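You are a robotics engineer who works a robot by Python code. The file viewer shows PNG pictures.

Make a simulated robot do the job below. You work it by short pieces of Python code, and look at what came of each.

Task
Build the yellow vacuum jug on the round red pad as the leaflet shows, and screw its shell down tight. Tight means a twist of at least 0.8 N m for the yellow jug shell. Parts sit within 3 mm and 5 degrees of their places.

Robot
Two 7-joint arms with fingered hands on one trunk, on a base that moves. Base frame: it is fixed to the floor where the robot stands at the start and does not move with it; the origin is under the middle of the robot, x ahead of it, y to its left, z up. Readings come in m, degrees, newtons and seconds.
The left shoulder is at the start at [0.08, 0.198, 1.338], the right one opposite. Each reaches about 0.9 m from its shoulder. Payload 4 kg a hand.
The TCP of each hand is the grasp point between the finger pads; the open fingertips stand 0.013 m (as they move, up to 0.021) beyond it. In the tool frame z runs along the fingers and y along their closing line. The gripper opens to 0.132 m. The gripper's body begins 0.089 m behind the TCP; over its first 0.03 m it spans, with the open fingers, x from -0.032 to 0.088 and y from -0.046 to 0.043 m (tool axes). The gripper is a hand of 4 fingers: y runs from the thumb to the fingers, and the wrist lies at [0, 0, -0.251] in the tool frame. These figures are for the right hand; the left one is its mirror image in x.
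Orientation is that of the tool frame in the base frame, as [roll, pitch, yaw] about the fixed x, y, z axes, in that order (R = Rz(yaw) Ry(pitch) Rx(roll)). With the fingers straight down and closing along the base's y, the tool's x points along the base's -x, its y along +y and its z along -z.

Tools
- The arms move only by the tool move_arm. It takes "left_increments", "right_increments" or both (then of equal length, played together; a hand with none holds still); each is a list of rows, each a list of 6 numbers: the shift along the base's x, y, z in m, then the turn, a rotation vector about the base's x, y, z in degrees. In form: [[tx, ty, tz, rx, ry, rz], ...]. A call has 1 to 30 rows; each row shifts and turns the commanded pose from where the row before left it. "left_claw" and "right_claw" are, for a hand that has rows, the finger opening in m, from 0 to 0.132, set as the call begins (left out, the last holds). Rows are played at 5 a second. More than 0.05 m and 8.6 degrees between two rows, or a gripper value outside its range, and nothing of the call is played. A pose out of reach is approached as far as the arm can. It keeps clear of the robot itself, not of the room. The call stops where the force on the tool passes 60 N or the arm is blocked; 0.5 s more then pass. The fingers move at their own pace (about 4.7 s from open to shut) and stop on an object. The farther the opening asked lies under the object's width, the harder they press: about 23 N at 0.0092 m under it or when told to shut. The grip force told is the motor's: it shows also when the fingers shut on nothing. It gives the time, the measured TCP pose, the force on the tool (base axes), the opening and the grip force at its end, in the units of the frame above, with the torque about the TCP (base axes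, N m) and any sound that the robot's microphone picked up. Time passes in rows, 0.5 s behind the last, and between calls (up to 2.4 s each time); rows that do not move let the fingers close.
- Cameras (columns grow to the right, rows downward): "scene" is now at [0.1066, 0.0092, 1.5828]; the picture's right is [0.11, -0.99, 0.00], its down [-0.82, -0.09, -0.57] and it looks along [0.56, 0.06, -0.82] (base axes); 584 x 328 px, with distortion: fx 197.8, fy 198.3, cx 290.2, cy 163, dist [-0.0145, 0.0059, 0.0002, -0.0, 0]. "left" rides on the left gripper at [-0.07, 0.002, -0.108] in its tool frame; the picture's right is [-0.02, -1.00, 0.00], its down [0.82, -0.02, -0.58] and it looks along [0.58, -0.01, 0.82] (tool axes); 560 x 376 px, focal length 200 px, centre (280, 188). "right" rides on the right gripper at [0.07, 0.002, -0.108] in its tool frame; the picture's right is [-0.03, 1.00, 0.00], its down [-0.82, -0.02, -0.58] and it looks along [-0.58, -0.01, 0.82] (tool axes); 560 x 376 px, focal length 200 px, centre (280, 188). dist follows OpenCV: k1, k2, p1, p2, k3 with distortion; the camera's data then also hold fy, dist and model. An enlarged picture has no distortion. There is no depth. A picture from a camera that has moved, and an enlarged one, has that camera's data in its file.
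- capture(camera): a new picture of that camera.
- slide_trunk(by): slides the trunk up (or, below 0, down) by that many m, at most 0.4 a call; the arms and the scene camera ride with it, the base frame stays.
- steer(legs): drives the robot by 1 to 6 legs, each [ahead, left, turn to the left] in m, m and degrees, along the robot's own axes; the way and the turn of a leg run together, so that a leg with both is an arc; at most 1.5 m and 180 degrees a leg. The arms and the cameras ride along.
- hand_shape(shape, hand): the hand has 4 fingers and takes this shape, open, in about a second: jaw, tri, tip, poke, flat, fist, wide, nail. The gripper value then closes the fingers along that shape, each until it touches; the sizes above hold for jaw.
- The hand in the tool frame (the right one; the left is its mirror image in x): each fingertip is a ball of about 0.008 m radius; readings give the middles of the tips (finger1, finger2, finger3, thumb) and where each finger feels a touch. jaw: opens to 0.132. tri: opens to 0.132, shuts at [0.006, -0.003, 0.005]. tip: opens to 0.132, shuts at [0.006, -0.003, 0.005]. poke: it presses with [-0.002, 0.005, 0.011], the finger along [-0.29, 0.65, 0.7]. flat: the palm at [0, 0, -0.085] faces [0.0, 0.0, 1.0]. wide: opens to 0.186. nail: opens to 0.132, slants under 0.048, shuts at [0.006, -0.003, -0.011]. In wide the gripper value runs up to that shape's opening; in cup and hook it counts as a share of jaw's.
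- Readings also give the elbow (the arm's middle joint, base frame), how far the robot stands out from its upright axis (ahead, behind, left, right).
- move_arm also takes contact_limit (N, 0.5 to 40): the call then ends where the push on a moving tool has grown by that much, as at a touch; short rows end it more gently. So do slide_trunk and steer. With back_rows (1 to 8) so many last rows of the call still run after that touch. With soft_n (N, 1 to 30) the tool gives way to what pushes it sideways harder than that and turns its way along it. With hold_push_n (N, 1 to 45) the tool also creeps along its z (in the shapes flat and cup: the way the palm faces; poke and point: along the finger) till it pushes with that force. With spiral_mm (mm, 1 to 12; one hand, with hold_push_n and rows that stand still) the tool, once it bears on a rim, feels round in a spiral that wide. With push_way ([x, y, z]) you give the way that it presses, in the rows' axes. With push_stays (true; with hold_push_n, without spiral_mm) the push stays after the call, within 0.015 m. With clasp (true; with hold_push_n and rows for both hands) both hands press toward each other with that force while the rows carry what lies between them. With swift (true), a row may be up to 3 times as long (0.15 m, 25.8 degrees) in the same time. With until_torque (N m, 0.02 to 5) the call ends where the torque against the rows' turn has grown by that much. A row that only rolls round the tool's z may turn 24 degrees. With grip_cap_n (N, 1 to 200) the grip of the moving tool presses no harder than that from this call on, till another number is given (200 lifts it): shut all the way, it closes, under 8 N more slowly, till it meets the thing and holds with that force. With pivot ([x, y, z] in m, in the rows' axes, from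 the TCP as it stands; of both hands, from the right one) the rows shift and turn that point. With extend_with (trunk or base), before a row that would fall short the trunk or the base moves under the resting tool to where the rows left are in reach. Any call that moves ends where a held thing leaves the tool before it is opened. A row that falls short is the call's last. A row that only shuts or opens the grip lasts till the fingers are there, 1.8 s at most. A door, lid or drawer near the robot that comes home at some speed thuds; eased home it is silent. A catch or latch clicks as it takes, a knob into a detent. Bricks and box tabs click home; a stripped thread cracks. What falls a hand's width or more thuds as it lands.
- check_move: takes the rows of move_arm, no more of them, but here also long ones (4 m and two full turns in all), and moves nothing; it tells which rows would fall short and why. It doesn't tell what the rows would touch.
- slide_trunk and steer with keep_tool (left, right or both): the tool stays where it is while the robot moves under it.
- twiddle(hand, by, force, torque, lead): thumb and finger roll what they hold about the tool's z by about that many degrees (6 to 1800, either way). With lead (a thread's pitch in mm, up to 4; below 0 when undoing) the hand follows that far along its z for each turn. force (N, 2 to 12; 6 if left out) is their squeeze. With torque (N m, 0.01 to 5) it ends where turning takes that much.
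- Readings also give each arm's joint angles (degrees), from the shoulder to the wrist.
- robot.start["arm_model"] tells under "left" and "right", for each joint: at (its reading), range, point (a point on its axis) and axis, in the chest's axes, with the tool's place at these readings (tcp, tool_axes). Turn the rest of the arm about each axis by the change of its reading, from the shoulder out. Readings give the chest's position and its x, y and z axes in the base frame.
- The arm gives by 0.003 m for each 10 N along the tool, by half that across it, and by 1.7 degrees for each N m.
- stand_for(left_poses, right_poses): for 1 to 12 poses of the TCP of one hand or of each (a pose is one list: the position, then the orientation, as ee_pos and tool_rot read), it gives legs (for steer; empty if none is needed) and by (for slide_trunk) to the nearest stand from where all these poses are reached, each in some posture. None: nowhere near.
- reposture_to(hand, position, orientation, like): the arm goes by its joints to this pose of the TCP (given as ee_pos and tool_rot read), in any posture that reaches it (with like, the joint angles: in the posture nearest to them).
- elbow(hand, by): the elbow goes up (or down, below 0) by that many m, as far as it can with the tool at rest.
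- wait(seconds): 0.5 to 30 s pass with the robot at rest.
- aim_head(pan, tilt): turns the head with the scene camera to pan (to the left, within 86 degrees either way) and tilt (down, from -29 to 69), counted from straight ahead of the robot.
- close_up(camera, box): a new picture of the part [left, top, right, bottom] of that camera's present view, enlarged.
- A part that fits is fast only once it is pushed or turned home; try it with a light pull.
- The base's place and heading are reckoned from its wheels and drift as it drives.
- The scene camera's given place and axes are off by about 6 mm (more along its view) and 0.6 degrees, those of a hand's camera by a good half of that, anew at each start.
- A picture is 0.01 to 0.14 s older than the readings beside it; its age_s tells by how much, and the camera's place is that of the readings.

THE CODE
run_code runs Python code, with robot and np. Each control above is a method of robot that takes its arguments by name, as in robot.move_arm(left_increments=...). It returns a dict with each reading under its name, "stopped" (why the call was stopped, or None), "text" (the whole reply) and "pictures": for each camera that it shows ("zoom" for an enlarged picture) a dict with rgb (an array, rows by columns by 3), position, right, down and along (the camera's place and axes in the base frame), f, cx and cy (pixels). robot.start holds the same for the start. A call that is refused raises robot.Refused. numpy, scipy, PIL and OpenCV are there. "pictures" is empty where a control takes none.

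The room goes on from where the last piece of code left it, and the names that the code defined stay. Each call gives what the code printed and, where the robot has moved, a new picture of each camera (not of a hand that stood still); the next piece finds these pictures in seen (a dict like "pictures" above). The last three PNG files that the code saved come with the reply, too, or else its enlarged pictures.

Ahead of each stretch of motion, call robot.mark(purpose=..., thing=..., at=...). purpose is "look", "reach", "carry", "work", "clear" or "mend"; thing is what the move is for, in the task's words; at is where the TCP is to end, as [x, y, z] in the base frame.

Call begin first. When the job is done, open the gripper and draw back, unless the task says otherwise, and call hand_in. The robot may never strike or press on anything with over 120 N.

Request:
begin()

```text
The code runs in /workdir/runs/start0.
clock: 0.0
left_ee_pos: [0.4218, 0.3238, 0.9883]
left_tool_rot: [179.9, 0.0, -180.0]
left_force: [-0.9, -0.9, -0.8]
left_wrist_torque: [0.03, 0.03, -0.03]
left_gripper_width: 0.1321
left_finger_force: 0.0
left_shape: jaw
left_fingertips: [[-0.0181, 0.074, 0.0048], [0.0181, 0.0739, 0.0046], [0.0182, -0.0743, 0.0051], [-0.0189, -0.0738, 0.0041]]
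left_joint angles: [20.2, -34.9, 95.2, 53.9, 62.9, -151.4, 132.7]
left_elbow: [0.1446, 0.2184, 1.1493]
right_ee_pos: [0.3784, -0.0894, 0.988]
right_tool_rot: [179.9, -0.1, -180.0]
right_force: [-0.2, -0.5, -0.2]
right_wrist_torque: [0.0, -0.06, -0.01]
right_gripper_width: 0.1318
right_finger_force: 0.0
right_shape: jaw
right_fingertips: [[0.0181, 0.0738, 0.0059], [-0.0174, 0.0738, 0.0047], [-0.0183, -0.0737, 0.0049], [0.0189, -0.0738, 0.0053]]
right_joint angles: [-20.0, -44.2, 90.9, 71.4, 105.8, 163.9, 35.8]
right_elbow: [0.1085, -0.1875, 1.1281]
trunk travel left (down, up): [-0.747, 0.093]
robot x, y, heading: [0.0001, 0.0, 0.1]
stands out: [0.515, 0.275, 0.406, 0.308]
chest position: [0.0018, 0.001, 1.338]
chest axes: [[1.0, 0.0, -0.0013], [0.0, 1.0, -0.0004], [0.0013, 0.0004, 1.0]]
head pan, tilt: [6.5, 55.4]
at 0 s; pictures: scene, right, left
```

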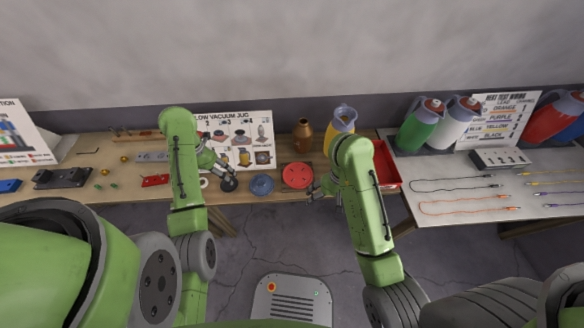

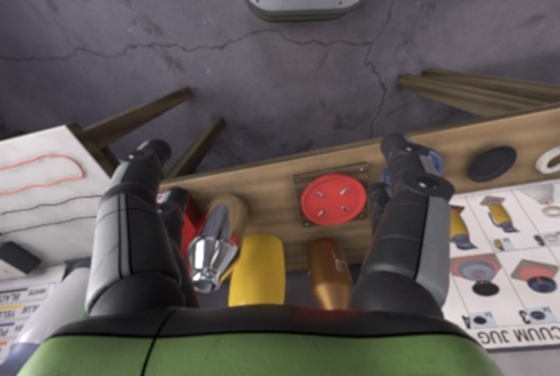

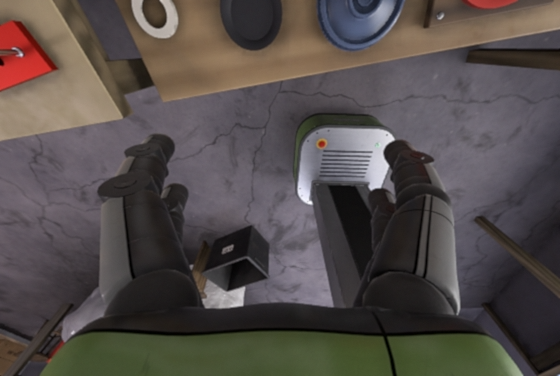

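```python
from PIL import Image
import json
def save(p,name):
    Image.fromarray(np.asarray(p['rgb']).astype(np.uint8)).save(name)
print(robot.start.keys())
print(robot.start['arm_model'])
for k,p in robot.start['pictures'].items():
    print(k,{a:b for a,b in p.items() if a!='rgb'})
r=robot.close_up(camera='scene',box=[185,105,285,180]); p=r['pictures']['zoom']; print(r['text']); print(p['rgb'].shape); save(p,'a.png')
r=robot.close_up(camera='scene',box=[185,140,325,210]); p=r['pictures']['zoom']; save(p,'b.png')
r=robot.close_up(camera='scene',box=[270,95,410,205]); p=r['pictures']['zoom']; save(p,'c.png')
```

```text
dict_keys(['stopped', 'text', 'clock', 'left_ee_pos', 'left_tool_rot', 'left_force', 'left_wrist_torque', 'left_gripper_width', 'left_finger_force', 'left_shape', 'left_fingertips', 'left_joint angles', 'left_elbow', 'right_ee_pos', 'right_tool_rot', 'right_force', 'right_wrist_torque', 'right_gripper_width', 'right_finger_force', 'right_shape', 'right_fingertips', 'right_joint angles', 'right_elbow', 'trunk travel left (down, up)', 'robot x, y, heading', 'stands out', 'chest position', 'chest axes', 'head pan, tilt', 'pictures', 'arm_model'])
{'left': {'at': [20.21, -34.87, 95.15, 53.93, 62.92, -151.39, 132.71], 'range': [[-107.0, 107.0], [-66.0, 124.0], [-26.0, 95.0], [2.0, 147.0], [-164.0, 164.0], [-164.0, 164.0], [-172.0, 172.0]], 'point': [[0.0782, 0.1969, 0.1004], [0.0783, 0.197, 0.0003], [-0.0116, 0.1639, -0.1376], [0.1421, 0.2204, -0.1893], [0.2395, 0.2563, -0.182], [0.417, 0.3216, -0.0967], [0.4172, 0.3218, -0.1667]], 'axis': [[-0.0013, -0.0004, 1.0], [0.3455, -0.9384, 0.0], [0.3455, -0.9384, 0.0], [0.3455, -0.9384, 0.0], [-0.8554, -0.3149, -0.4113], [-0.5892, -0.637, 0.4971], [-0.0029, -0.0022, 1.0]], 'slides': [False, False, False, False, False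, False, False], 'tcp': [0.4177, 0.3222, -0.348], 'tool_axes': [[-1.0, 0.0007, -0.0029], [0.0007, 1.0, 0.0022], [0.0029, 0.0022, -1.0]]}, 'right': {'at': [-20.03, -44.21, 90.92, 71.36, 105.81, 163.87, 35.84], 'range': [[-107.0, 107.0], [-66.0, 124.0], [-26.0, 95.0], [2.0, 147.0], [-164.0, 164.0], [-164.0, 164.0], [-172.0, 172.0]], 'point': [[0.0782, -0.1981, 0.1002], [0.0783, -0.1981, 0.0002], [-0.0316, -0.2381, -0.1204], [0.1066, -0.1878, -0.2091], [0.2035, -0.1525, -0.1948], [0.3754, -0.0898, -0.097], [0.3755, -0.0898, -0.167]], 'axis': [[0.0013, 0.0004, -1.0], [0.3425, -0.9395, 0.0], [0.3425, -0.9395, 0.0], [0.3425, -0.9395, 0.0], [0.8285, 0.302, 0.4716], [0.7027, 0.5073, -0.4988], [0.0016, 0.0005, -1.0]], 'slides': [False, False, False, False, False, False, False], 'tcp': [0.3758, -0.0897, -0.3483], 'tool_axes': [[-1.0, 0.0, -0.0016], [0.0, 1.0, 0.0005], [0.0016, 0.0005, -1.0]]}}
scene {'position': array([0.1066, 0.0092, 1.5828]), 'right': array([ 1.138e-01, -9.935e-01,  3.000e-04]), 'down': array([-0.8181, -0.0938, -0.5674]), 'along': array([ 0.5637,  0.0643, -0.8235]), 'f': 197.8, 'cx': 290.2, 'cy': 163.0, 'fy': 198.3, 'dist': array([-0.0145,  0.0059,  0.0002, -0.    ,  0.    ]), 'model': 'radial', 'age_s': 0.048}
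right {'position': array([ 0.3076, -0.0883,  1.0956]), 'right': array([ 2.450e-02,  9.997e-01, -7.000e-04]), 'down': array([ 0.8172, -0.0197,  0.576 ]), 'along': array([ 0.5758, -0.0147, -0.8174]), 'f': 199.7, 'cx': 280.0, 'cy': 188.0, 'age_s': 0.046}
left {'position': array([0.4912, 0.3232, 1.0959]), 'right': array([ 0.0246, -0.9997, -0.002 ]), 'down': array([-0.8165, -0.0212,  0.577 ]), 'along': array([-0.5769, -0.0126, -0.8167]), 'f': 199.7, 'cx': 280.0, 'cy': 188.0, 'age_s': 0.032}
4.36 times; it has an f, cx and cy of its own
(327, 584, 3)
at 0 s; pictures: a.png, b.png, c.png
```

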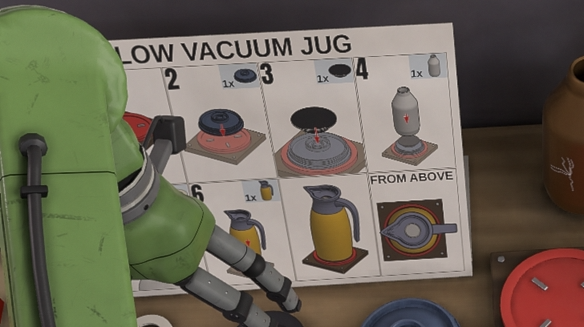

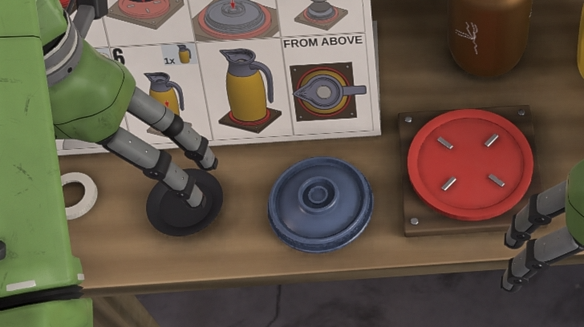

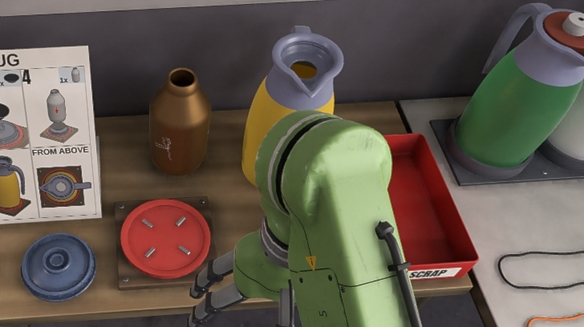

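```python
def zoom(cam,box,name,rot=False):
    r=robot.close_up(camera=cam,box=box); p=r['pictures']['zoom']
    im=Image.fromarray(np.asarray(p['rgb']).astype(np.uint8))
    if rot: im=im.rotate(180)
    im.save(name); return p
z1=zoom('right',[420,170,560,376],'a.png',True)
z2=zoom('right',[170,160,390,320],'b.png',True)
z3=zoom('left',[100,0,480,120],'c.png')
```

```text
at 0 s; pictures: a.png, b.png, c.png
```

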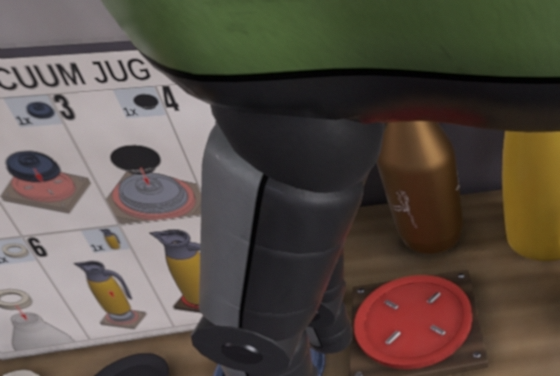

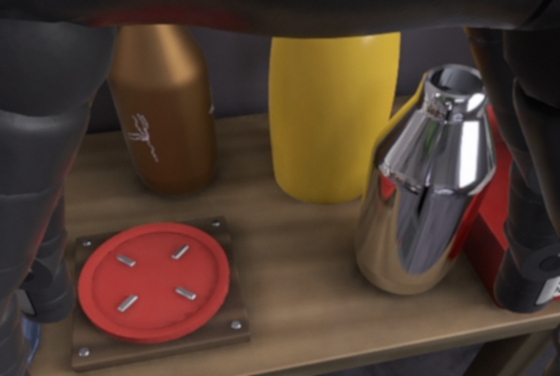

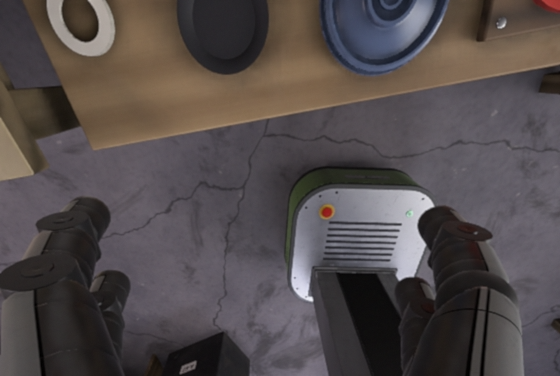

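```python
z1=zoom('scene',[200,116,256,148],'a.png')
z2=zoom('scene',[226,140,282,172],'b.png')
z3=zoom('right',[470,180,560,260],'c.png',True)
print(z1['rgb'].shape,z1['f'])
```

```text
(327, 584, 3) 2020.0
at 0 s; pictures: a.png, b.png, c.png
```

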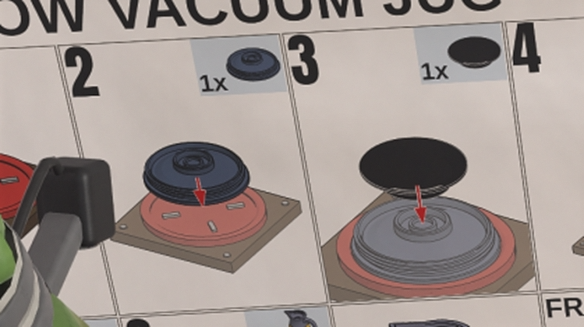

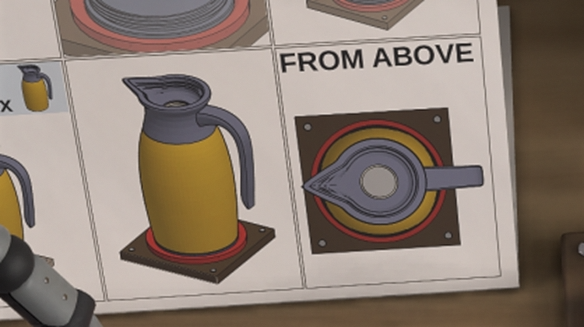

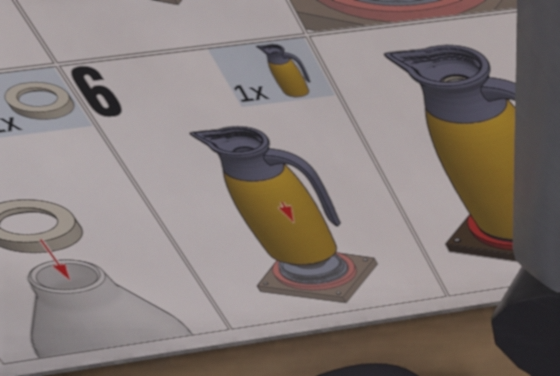

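```python
import cv2
from scipy.spatial.transform import Rotation as Rot
def ray(p,u,v):
    if 'dist' in p and p.get('dist') is not None and np.any(p['dist']):
        K=np.array([[p['f'],0,p['cx']],[0,p.get('fy',p['f']),p['cy']],[0,0,1.]])
        x,y=cv2.undistortPoints(np.array([[[u,v]]],float),K,np.array(p['dist'],float))[0,0]
    else:
        x=(u-p['cx'])/p['f']; y=(v-p['cy'])/p.get('fy',p['f'])
    d=x*np.array(p['right'])+y*np.array(p['down'])+np.array(p['along'])
    return np.array(p['position'],float),d/np.linalg.norm(d)
def onz(p,u,v,z):
    o,d=ray(p,u,v); return o+d*(z-o[2])/d[2]
def tri(*obs):
    A=np.zeros((3,3));b=np.zeros(3);rs=[ray(*o) for o in obs]
    for o,d in rs:
        M=np.eye(3)-np.outer(d,d);A+=M;b+=M@o
    X=np.linalg.solve(A,b)
    return X,[float(np.linalg.norm(np.cross(X-o,d))) for o,d in rs]
def proj(p,X):
    X=np.atleast_2d(X)-np.array(p['position'])
    z=X@np.array(p['along']);x=X@np.array(p['right'])/z;y=X@np.array(p['down'])/z
    if 'dist' in p and p.get('dist') is not None and np.any(p['dist']):
        k=p['dist'];r2=x*x+y*y;s=1+k[0]*r2+k[1]*r2*r2
        x,y=x*s+2*k[2]*x*y+k[3]*(r2+2*x*x),y*s+k[2]*(r2+2*y*y)+2*k[3]*x*y
    return np.c_[p['cx']+p['f']*x,p['cy']+p.get('fy',p['f'])*y]
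def zoom(cam,box,name,scale=2,rot=False):
    r=robot.close_up(camera=cam,box=box); p=r['pictures']['zoom']
    im=Image.fromarray(np.asarray(p['rgb']).astype(np.uint8))
    if scale!=1: im=im.resize((im.width*scale,im.height*scale),Image.BICUBIC)
    if rot: im=im.rotate(180)
    im.save(name); return p
np.set_printoptions(precision=4,suppress=True)
s_pad=zoom('scene',[246,154,326,199],'a.png')
r_pad=zoom('right',[285,158,385,236],'b.png')
l_base=zoom('left',[310,0,490,70],'c.png')
for p in (s_pad,r_pad,l_base): print({a:b for a,b in p.items() if a!='rgb'})
```

```text
{'position': array([0.1066, 0.0092, 1.5828]), 'right': array([ 0.1138, -0.9935,  0.0003]), 'down': array([-0.8181, -0.0938, -0.5674]), 'along': array([ 0.5637,  0.0643, -0.8235]), 'f': 1438.7, 'cx': 322.6, 'cy': 65.4, 'age_s': 0.048}
{'position': array([ 0.3076, -0.0883,  1.0956]), 'right': array([ 0.0245,  0.9997, -0.0007]), 'down': array([ 0.8172, -0.0197,  0.576 ]), 'along': array([ 0.5758, -0.0147, -0.8174]), 'f': 962.5, 'cx': 14.9, 'cy': 144.6, 'age_s': 0.046}
{'position': array([0.4912, 0.3232, 1.0959]), 'right': array([ 0.0246, -0.9997, -0.002 ]), 'down': array([-0.8165, -0.0212,  0.577 ]), 'along': array([-0.5769, -0.0126, -0.8167]), 'f': 621.2, 'cx': -93.3, 'cy': 584.9, 'age_s': 0.032}
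at 0 s; pictures: a.png, b.png, c.png
```

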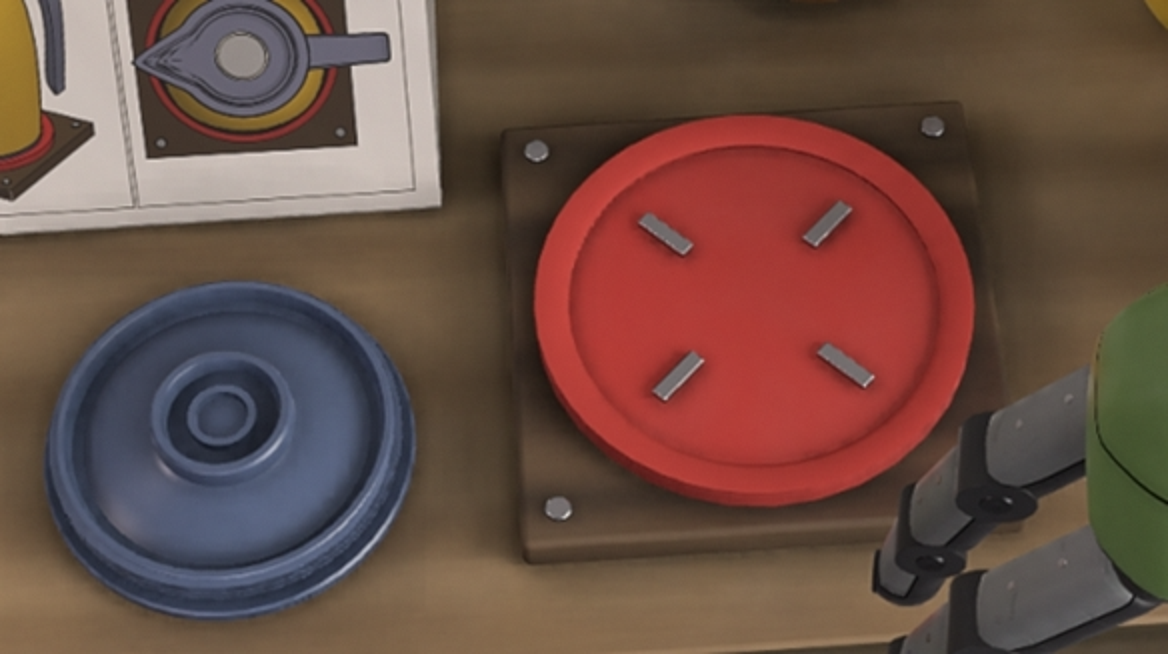

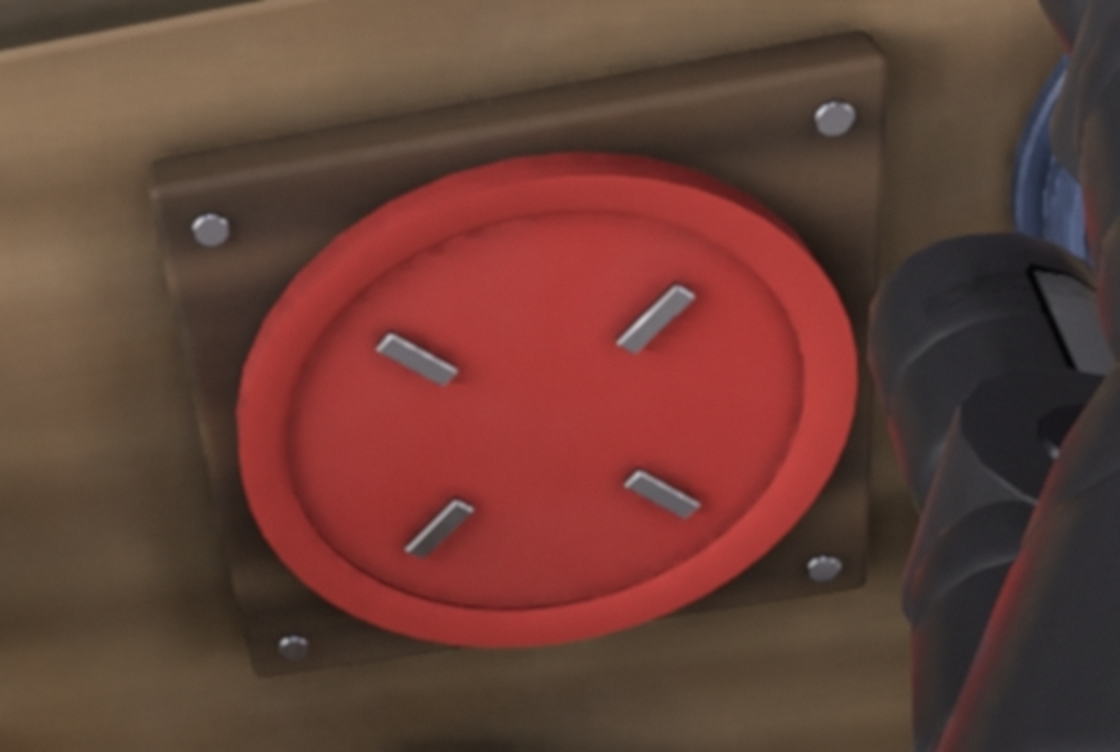

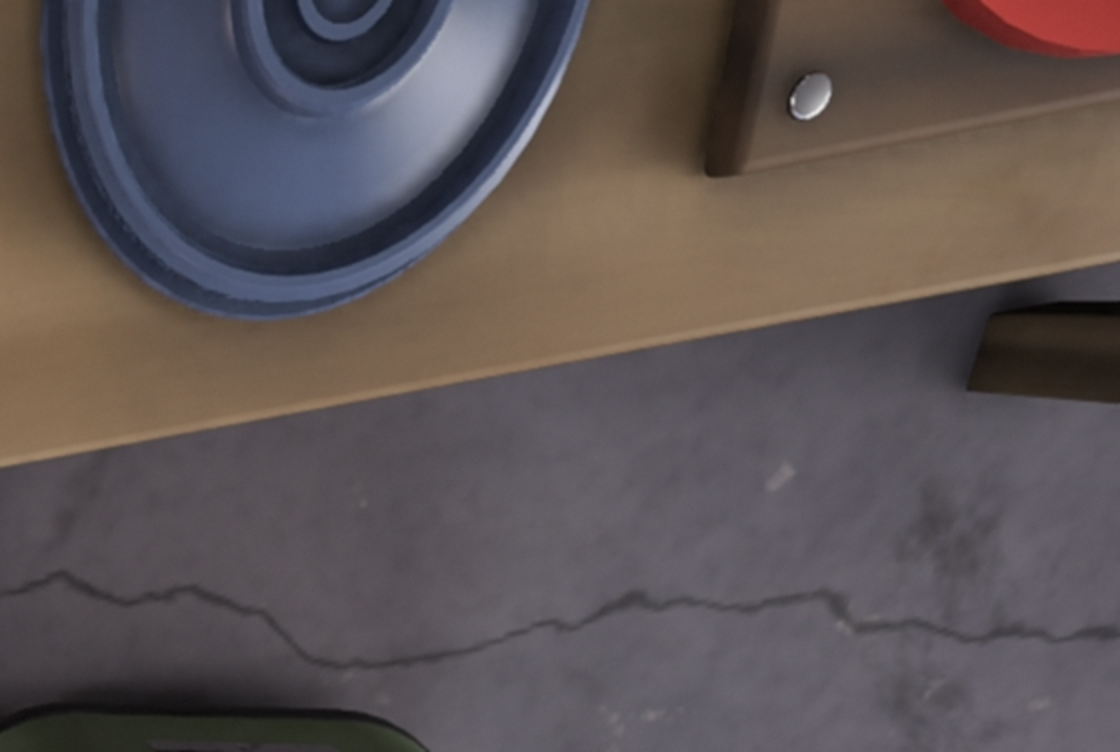

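```python
h=lambda p,u,v:(p,(u+.5)/2-.5,(v+.5)/2-.5)
print('NL',tri(h(s_pad,557,508),h(r_pad,834,118),h(l_base,811,95)))
print('NL rl',tri(h(r_pad,834,118),h(l_base,811,95)))
print('NL sr',tri(h(s_pad,557,508),h(r_pad,834,118)))
print('NL sl',tri(h(s_pad,557,508),h(l_base,811,95)))
print('FL',tri(h(s_pad,536,150),h(r_pad,823,568)))
print('FR',tri(h(s_pad,932,126),h(r_pad,293,647)))
print('corner bottom',tri(h(s_pad,527,563),h(r_pad,868,31),h(l_base,706,176)))
for z in (0.8,0.81,0.82):
    print(z,[onz(*h(r_pad,u,v),z) for u,v in [(834,118),(823,568),(293,647),(210,229)]])
    print(z,[onz(*h(s_pad,u,v),z) for u,v in [(557,508),(536,150),(932,126)]])
```

```text
NL (array([0.5375, 0.0903, 0.7137]), [0.006976991333770861, 0.0038256403036492173, 0.0032916688624751358])
NL rl (array([0.5348, 0.0906, 0.7111]), [0.0001127232270258845, 0.00011272322702572341])
NL sr (array([0.5402, 0.0902, 0.7119]), [0.0053637637768754924, 0.005363763776875486])
NL sl (array([0.5384, 0.091 , 0.7173]), [0.004985523847798451, 0.004985523847798425])
FL (array([0.6886, 0.1196, 0.7051]), [0.005739009679889687, 0.005739009679889526])
FR (array([ 0.7287, -0.0243,  0.6903]), [0.0047285684036196705, 0.004728568403619579])
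corner bottom (array([0.5233, 0.0996, 0.6989]), [0.007216443529429328, 0.003949429616358607, 0.0034256781399172897])
0.8 [array([0.4821, 0.0493, 0.8   ]), array([0.591 , 0.0703, 0.8   ]), array([ 0.6116, -0.0392,  0.8   ]), array([ 0.503 , -0.0603,  0.8   ])]
0.8 [array([0.5017, 0.0813, 0.8   ]), array([0.6309, 0.1053, 0.8   ]), array([ 0.6554, -0.0235,  0.8   ])]
0.81 [array([0.4762, 0.0446, 0.81  ]), array([0.5814, 0.065 , 0.81  ]), array([ 0.6013, -0.0408,  0.81  ]), array([ 0.4964, -0.0612,  0.81  ])]
0.81 [array([0.4966, 0.0803, 0.81  ]), array([0.6242, 0.1041, 0.81  ]), array([ 0.6483, -0.0231,  0.81  ])]
0.82 [array([0.4703, 0.04  , 0.82  ]), array([0.5718, 0.0596, 0.82  ]), array([ 0.5911, -0.0425,  0.82  ]), array([ 0.4898, -0.0622,  0.82  ])]
0.82 [array([0.4916, 0.0794, 0.82  ]), array([0.6175, 0.1029, 0.82  ]), array([ 0.6413, -0.0227,  0.82  ])]
at 0 s; pictures: none, as the robot has not moved
```

```python
s_shell=zoom('scene',[290,98,390,164],'a.png')
r_flask=zoom('right',[170,188,300,310],'b.png')
l_small=zoom('left',[120,0,290,70],'c.png')
```

```text
at 0 s; pictures: a.png, b.png, c.png
```

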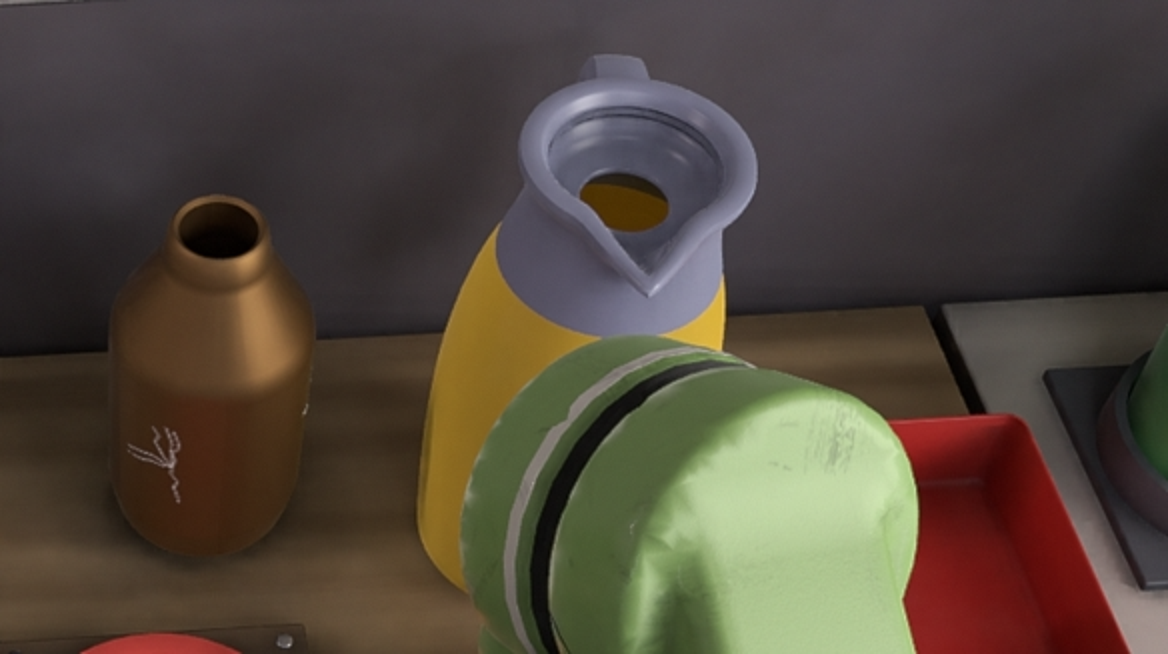

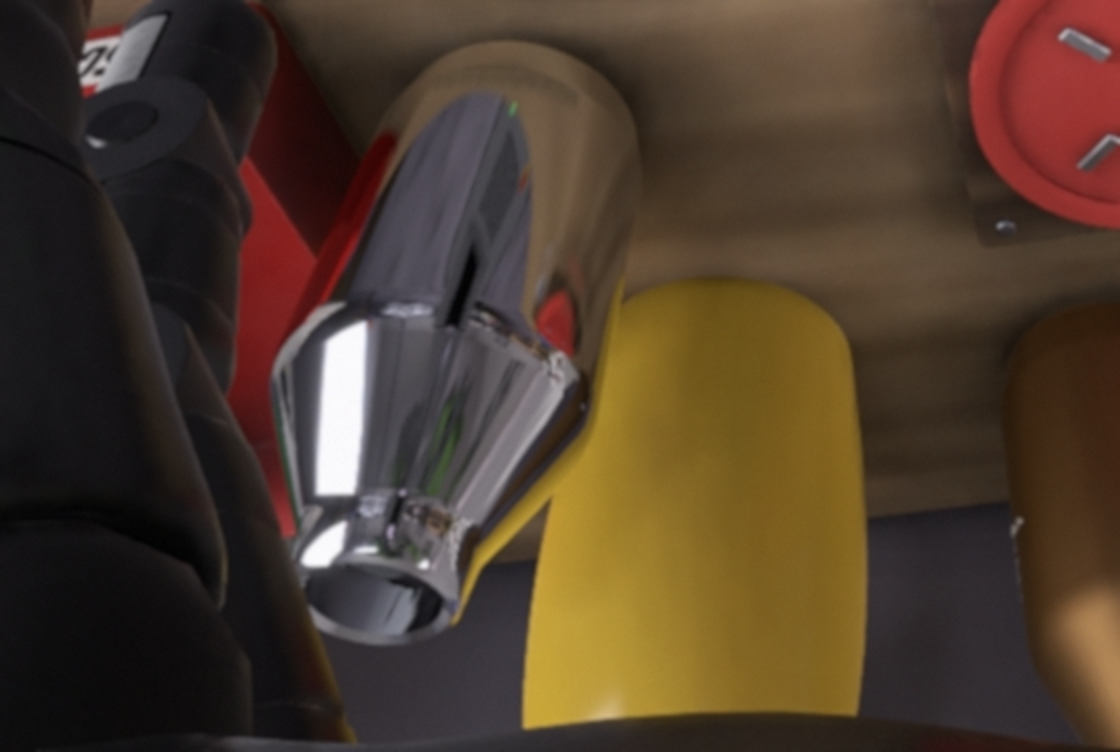

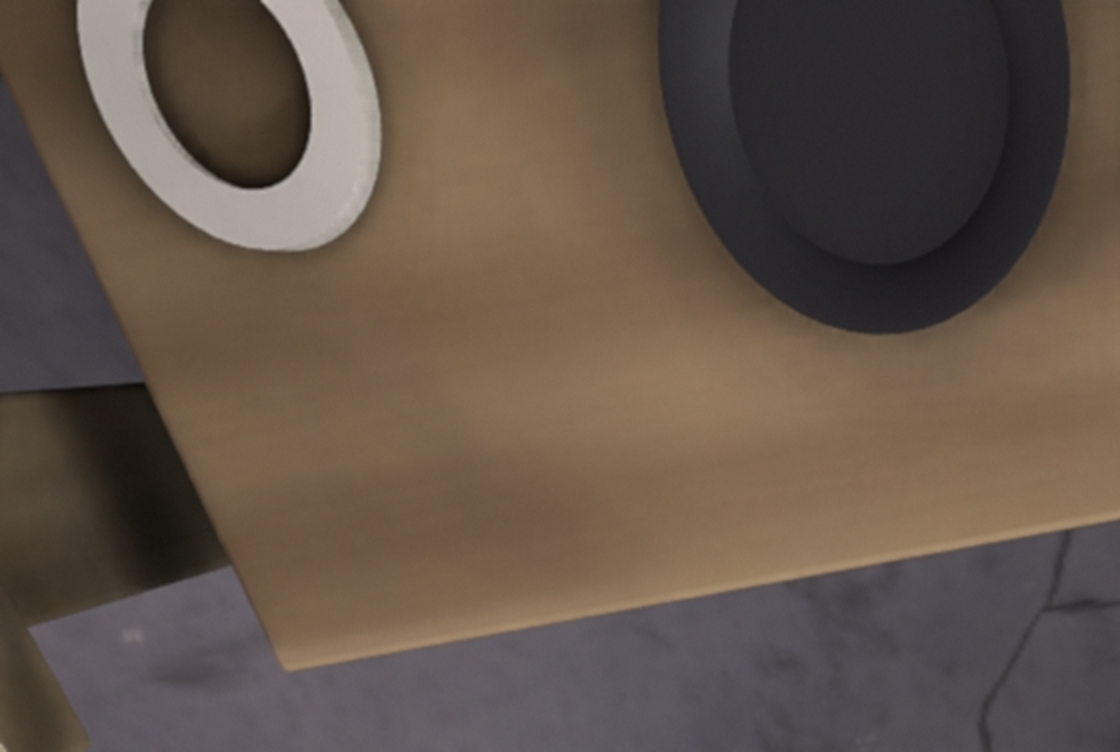

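```python
s_small=zoom('scene',[190,165,250,199],'a.png')
r_small=zoom('right',[450,125,560,199],'b.png')
s_top=zoom('scene',[320,100,370,135],'c.png')
```

```text
at 0 s; pictures: a.png, b.png, c.png
```

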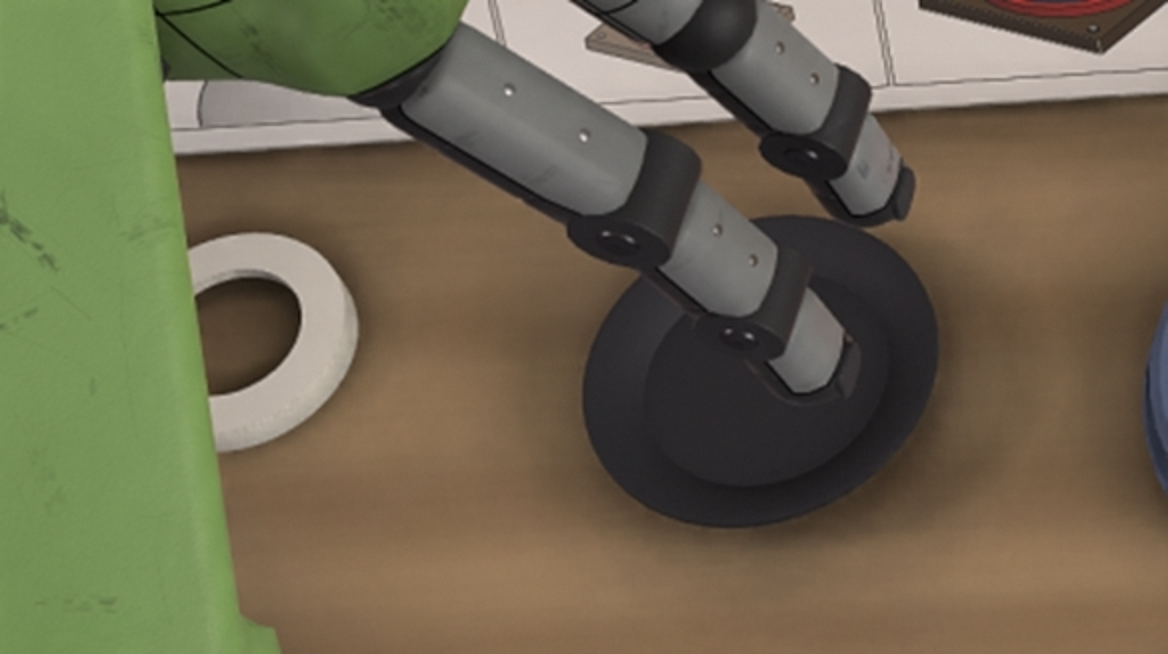

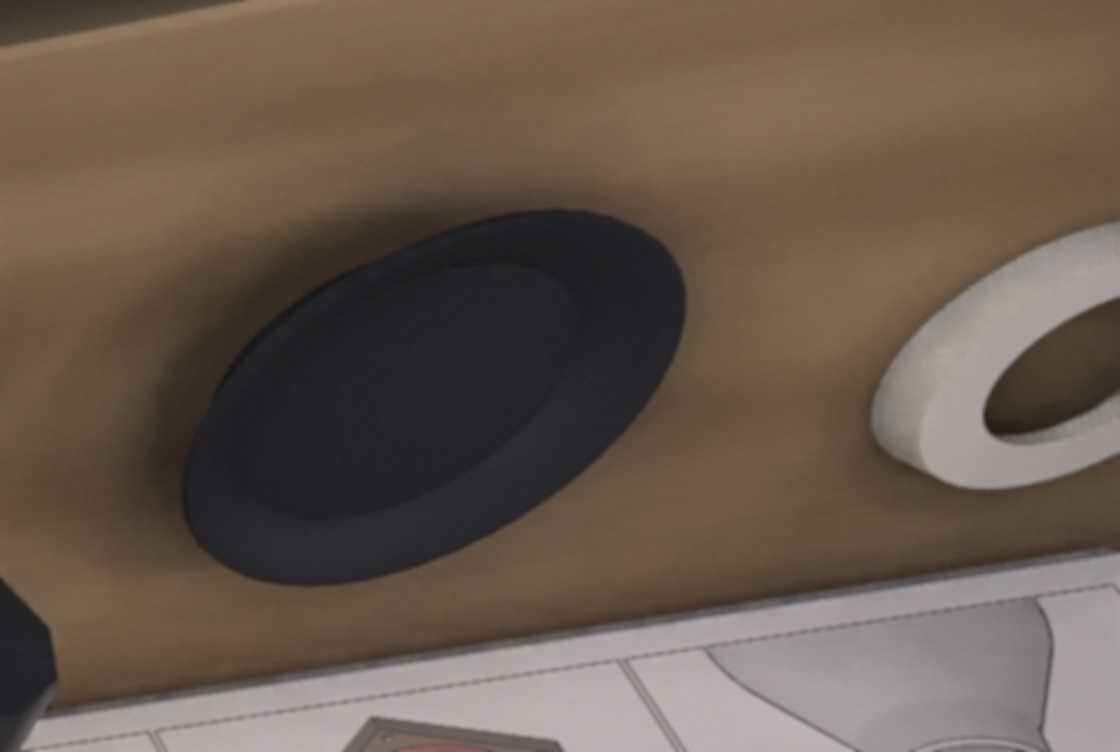

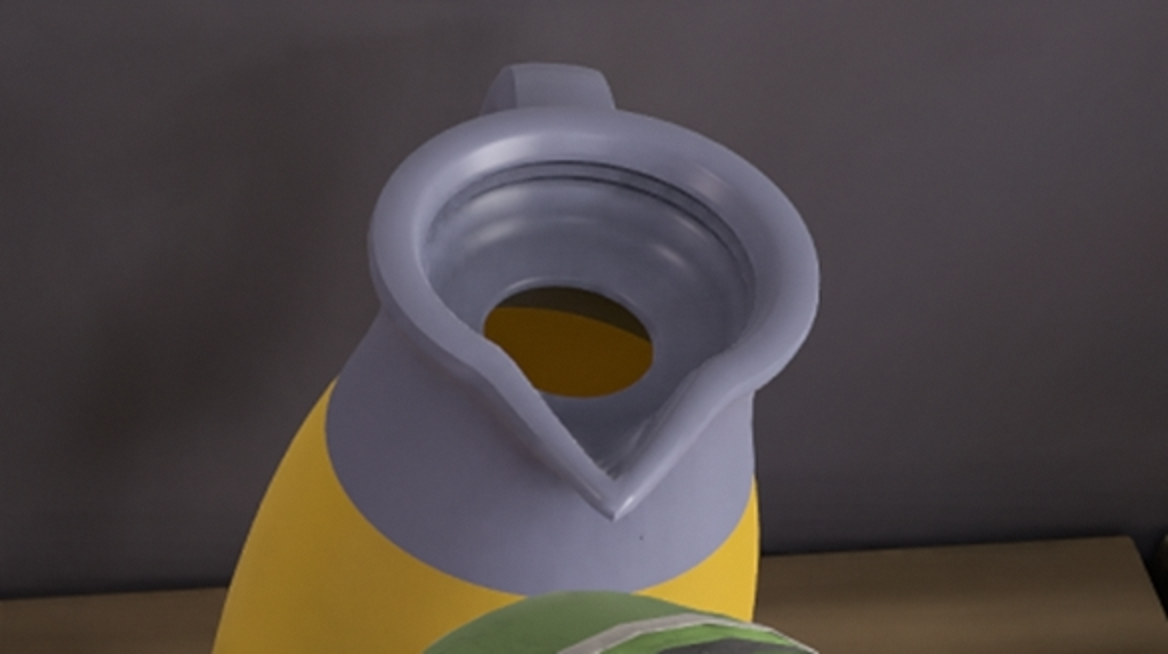

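```python
from scipy.optimize import least_squares
def rays(p,uv):
    uv=np.atleast_2d(np.array(uv,float))
    return np.array(p['position'],float),np.array([ray(p,u,v)[1] for u,v in uv])
def H(pts): return (np.array(pts,float)+.5)/2-.5
def fitc(obs,x0,z=None,r=None):
    R=[(rays(p,uv)) for p,uv in obs]
    def un(x):
        x=list(x); return x[0],x[1],(z if z is not None else x[2]),(r if r is not None else x[3])
    def f(x):
        cx,cy,zz,rr=un(x);out=[]
        for o,d in R:
            X=o+d*((zz-o[2])/d[:,2])[:,None]
            out.append(np.hypot(X[:,0]-cx,X[:,1]-cy)-rr)
        return np.concatenate(out)
    s=least_squares(f,x0,loss='soft_l1',f_scale=0.0004)
    return np.array(un(s.x)),float(np.sqrt(np.mean(s.fun**2)))
cl=H([(660,40),(672,140),(720,245),(800,315),(880,333),(980,295),(1045,195),(1069,80)])
cr=H([(183,490),(230,565),(320,585),(450,556),(580,480),(660,390),(685,300),(650,235),(560,210),(440,234),(300,300)])
cs=H([(584,400),(620,485),(730,527),(850,485),(920,410),(937,340),(905,250),(790,215),(620,300)])
print('cushion',fitc([(l_small,cl),(r_small,cr)],[.55,.35,.71,.04]))
print('cushion scene',fitc([(s_small,cs)],[.55,.35,.71,.04],z=.71))
rl=H([(143,40),(155,100),(200,165),(255,188),(295,165),(311,110),(295,45)])
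rr=H([(985,415),(1010,365),(1060,325),(1110,302),(1000,440),(1040,445),(1100,428)])
print('ring hole',fitc([(l_small,H([(137,40),(150,105),(200,172),(255,188),(295,165),(311,110),(295,45)])),(r_small,rr)],[.55,.45,.71,.015]))
print('ring outer bottom',fitc([(l_small,H([(290,251),(345,228),(376,170),(380,120),(362,50)])),(r_small,H([(872,415),(890,360),(950,300),(1030,250),(1100,225),(885,445)]))],[.55,.45,.70,.025]))
zt=0.698
print('table corner',onz(*h(l_small,287,668),zt), 'edge',onz(*h(l_base,1100,262),zt), onz(*h(r_pad,0,52),zt))
print('base outer',fitc([(l_base,H([(42,30),(60,135),(130,260),(260,321),(400,278),(500,185),(570,65)]))],[.55,.2,.70,.06],z=zt+.003))
print('base outer scene',fitc([(s_pad,H([(46,460),(90,570),(210,618),(330,575),(400,490),(415,430)]))],[.55,.2,.70,.06],z=zt+.003))
print('pad outer',fitc([(r_pad,H([(237,420),(270,530),(380,620),(520,648),(700,600),(820,490),(857,380),(800,245),(590,176),(400,215)]))],[.62,.03,.72,.07],z=.725))
print('pad inner',fitc([(r_pad,H([(288,430),(330,535),(510,608),(680,560),(780,460),(803,380),(750,265),(580,212),(400,265)]))],[.62,.03,.72,.07],z=.725))
for z in (.86,.88,.9):
  print('flask mouth',fitc([(r_flask,H([(294,585),(320,628),(385,645),(440,632),(458,605),(430,570),(370,556),(320,562)]))],[.6,-.2,.72,.02],z=z))
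  print('cu mouth',fitc([(s_shell,H([(171,232),(190,203),(220,195),(255,206),(269,232),(250,260),(220,268),(185,258)]))],[.75,0,.72,.02],z=z))
print('flask bot',fitc([(r_flask,H([(400,90),(440,58),(510,40),(580,60),(625,105)]))],[.6,-.2,.72,.04],z=zt+.01))
print('shell bot',fitc([(r_flask,H([(630,297),(680,281),(730,279),(790,287),(830,310)]))],[.8,-.2,.72,.06],z=zt+.002))
for z in (.92,.94,.96):
  print('shell top',fitc([(s_top,H([(369,250),(385,185),(450,128),(560,106),(680,125),(770,180),(818,280),(795,355),(385,310)]))],[.75,-.2,.72,.04],z=z))
```

```text
cushion (array([0.5292, 0.3671, 0.7117, 0.0452]), 0.001453969348617857)
cushion scene (array([0.5428, 0.3664, 0.71  , 0.0454]), 0.0007325184276997315)
ring hole (array([0.5271, 0.512 , 0.7046, 0.0182]), 0.0007006815461261726)
ring outer bottom (array([-166.4757, -419.1434,    0.698 ,  451.639 ]), 0.0074297859578315514)
table corner [0.4028 0.5397 0.698 ] edge [ 0.5058 -0.0078  0.698 ] [ 0.5199 -0.1008  0.698 ]
base outer (array([0.5523, 0.2073, 0.701 , 0.0641]), 0.0004110503724049576)
base outer scene (array([0.5613, 0.2064, 0.701 , 0.0628]), 0.0010877340492138222)
pad outer (array([0.615 , 0.0316, 0.725 , 0.0755]), 0.0011928127247808017)
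pad inner (array([0.6124, 0.0309, 0.725 , 0.0627]), 0.000398320200131966)
flask mouth (array([ 0.7325, -0.2642,  0.86  ,  0.0295]), 0.0009360378305712667)
cu mouth (array([0.8714, 0.0275, 0.86  , 0.0265]), 0.000707495865286245)
flask mouth (array([ 0.6964, -0.2492,  0.88  ,  0.027 ]), 0.000852977091653798)
cu mouth (array([0.8502, 0.027 , 0.88  , 0.0258]), 0.0006879114558384858)
flask mouth (array([ 0.6604, -0.2343,  0.9   ,  0.0245]), 0.0007705307049958252)
cu mouth (array([0.8291, 0.0265, 0.9   , 0.0251]), 0.000668329192028801)
flask bot (array([ 0.646 , -0.2309,  0.708 ,  0.0497]), 0.001095692464050042)
shell bot (array([ 0.8173, -0.1574,  0.7   ,  0.0738]), 0.0008394578629463569)
shell top (array([ 0.8845, -0.1766,  0.92  ,  0.0593]), 0.0010380747421396505)
shell top (array([ 0.861 , -0.171 ,  0.94  ,  0.0575]), 0.0010059185632365754)
shell top (array([ 0.8376, -0.1654,  0.96  ,  0.0557]), 0.000973748732618356)
at 0 s; pictures: none, as the robot has not moved
```

```python
AM=robot.start['arm_model']
def fk(hand,q,full=False):
    m=AM[hand];R=np.eye(3);t=np.zeros(3);pts=[]
    for i in range(7):
        a=np.array(m['axis'][i]);a=a/np.linalg.norm(a);p=np.array(m['point'][i])
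        pts.append(R@p+t)
        Ri=Rot.from_rotvec(a*np.radians(q[i]-m['at'][i])).as_matrix()
        t=t+R@(p-Ri@p);R=R@Ri
    P=R@np.array(m['tcp'])+t;T=R@np.array(m['tool_axes']).T
    return (P,T,pts) if full else (P,T)
def Rdown(yaw): return Rot.from_euler('xyz',[180,0,yaw],degrees=True).as_matrix()
def ik(hand,P,T,q0=None):
    m=AM[hand];lo,hi=np.array(m['range']).T
    q0=np.clip(np.array(m['at'] if q0 is None else q0,float),lo+1,hi-1)
    def f(q):
        p,t=fk(hand,q)
        return np.r_[(p-P)*1000,np.degrees(Rot.from_matrix(t@T.T).as_rotvec())*3,(q-q0)*0.003]
    s=least_squares(f,q0,bounds=(lo,hi))
    return s.x,np.linalg.norm(s.fun[:6])
# reach map with tool down (free yaw), relative to shoulder
def ikd(hand,P,q0=None):
    m=AM[hand];lo,hi=np.array(m['range']).T
    q0=np.clip(np.array(m['at'] if q0 is None else q0,float),lo+1,hi-1)
    def f(q):
        p,t=fk(hand,q)
        return np.r_[(p-P)*1000,(t[:,2]-[0,0,-1])*170,(q-q0)*0.003]
    s=least_squares(f,q0,bounds=(lo,hi),max_nfev=60)
    return s.x,np.linalg.norm(s.fun[:6])
ds=np.arange(.2,.66,.05)
print('      ',ds)
for dz in np.arange(-.75,-.05,.05):
    print(round(dz,2),' '.join('%4.0f'%ikd('right',np.array([.078+d,-.198,dz]))[1] for d in ds))
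```

```text
[0.2  0.25 0.3  0.35 0.4  0.45 0.5  0.55 0.6  0.65]
-0.75    0    0    0    0    0   19   44   71  100  130
-0.7    0    0    0    0    0    0   17   44   72  102
-0.65    0    0    0    0    0    0    0   21   49   78
-0.6    0    0    0    0    0    0    0    3   30   58
-0.55    0    0    0    0    0    0    0    0   14   42
-0.5    0    0    0    0    0    0    0    0    1   29
-0.45    0    0    0    0    0    0    0    0    0   19
-0.4    0    0    0    0    0    0    0    0    0   11
-0.35    9    0    0    0    0    0    0    0    0    6
-0.3   36   20   21   17    4    0    0    0    0    3
-0.25   61   47   45   43   32    4    0    0    0    2
-0.2   84   72   68   67   58   26    0    0    0    3
-0.15  107   94   91   90   81   44   12    0    0    6
-0.1  128  115  114  113  103   62   30   15    0   11
at 0 s; pictures: none, as the robot has not moved
```

```python
S0=robot.start['pictures']['scene']
print('white table corner',onz(S0,417,228,.70),'base front',onz(S0,258,275,.25),onz(S0,332,280,.25))
print('leaflet bottom',onz(S0,276,168,.70),onz(S0,200,173,.70))
r=robot.stand_for(left_poses=[[.552,.207,.715,180,0,180],[.527,.512,.71,180,0,180],[.619,.033,.97,180,0,180]],right_poses=[[.65,-.23,.88,180,0,180],[.815,-.157,.96,180,0,180],[.815,-.157,1.1,180,0,180],[.619,.033,1.25,180,0,180],[.619,.033,.97,180,0,180]])
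print(r['text'])
def mosaic(cam,box=None,k=3):
    W,Hh=(584,328) if cam=='scene' else (560,376)
    if box is None: box=[0,0,W,Hh]
    w,hh=W/k,Hh/k;out=[]
    nx=max(1,int(np.ceil((box[2]-box[0])/w-1e-6)));ny=max(1,int(np.ceil((box[3]-box[1])/hh-1e-6)))
    for y in np.linspace(box[1],max(box[1],box[3]-hh),ny):
        for x in np.linspace(box[0],max(box[0],box[2]-w),nx):
            out.append(robot.close_up(camera=cam,box=[int(x),int(y),int(min(W,x+w)),int(min(Hh,y+hh))])['pictures']['zoom'])
    return out
s_wide=zoom('scene',[230,150,530,320],'a.png')
s_leaf=zoom('scene',[180,108,290,175],'b.png')
r_leaf=zoom('right',[400,180,560,350],'c.png')
```

```text
white table corner [ 0.4276 -0.5214  0.7   ] base front [0.2011 0.2111 0.25  ] [ 0.225  -0.2232  0.25  ]
leaflet bottom [0.6702 0.1496 0.7   ] [0.5938 0.5415 0.7   ]
legs: None
by: None
at 0 s; pictures: scene, a.png, b.png, c.png
```

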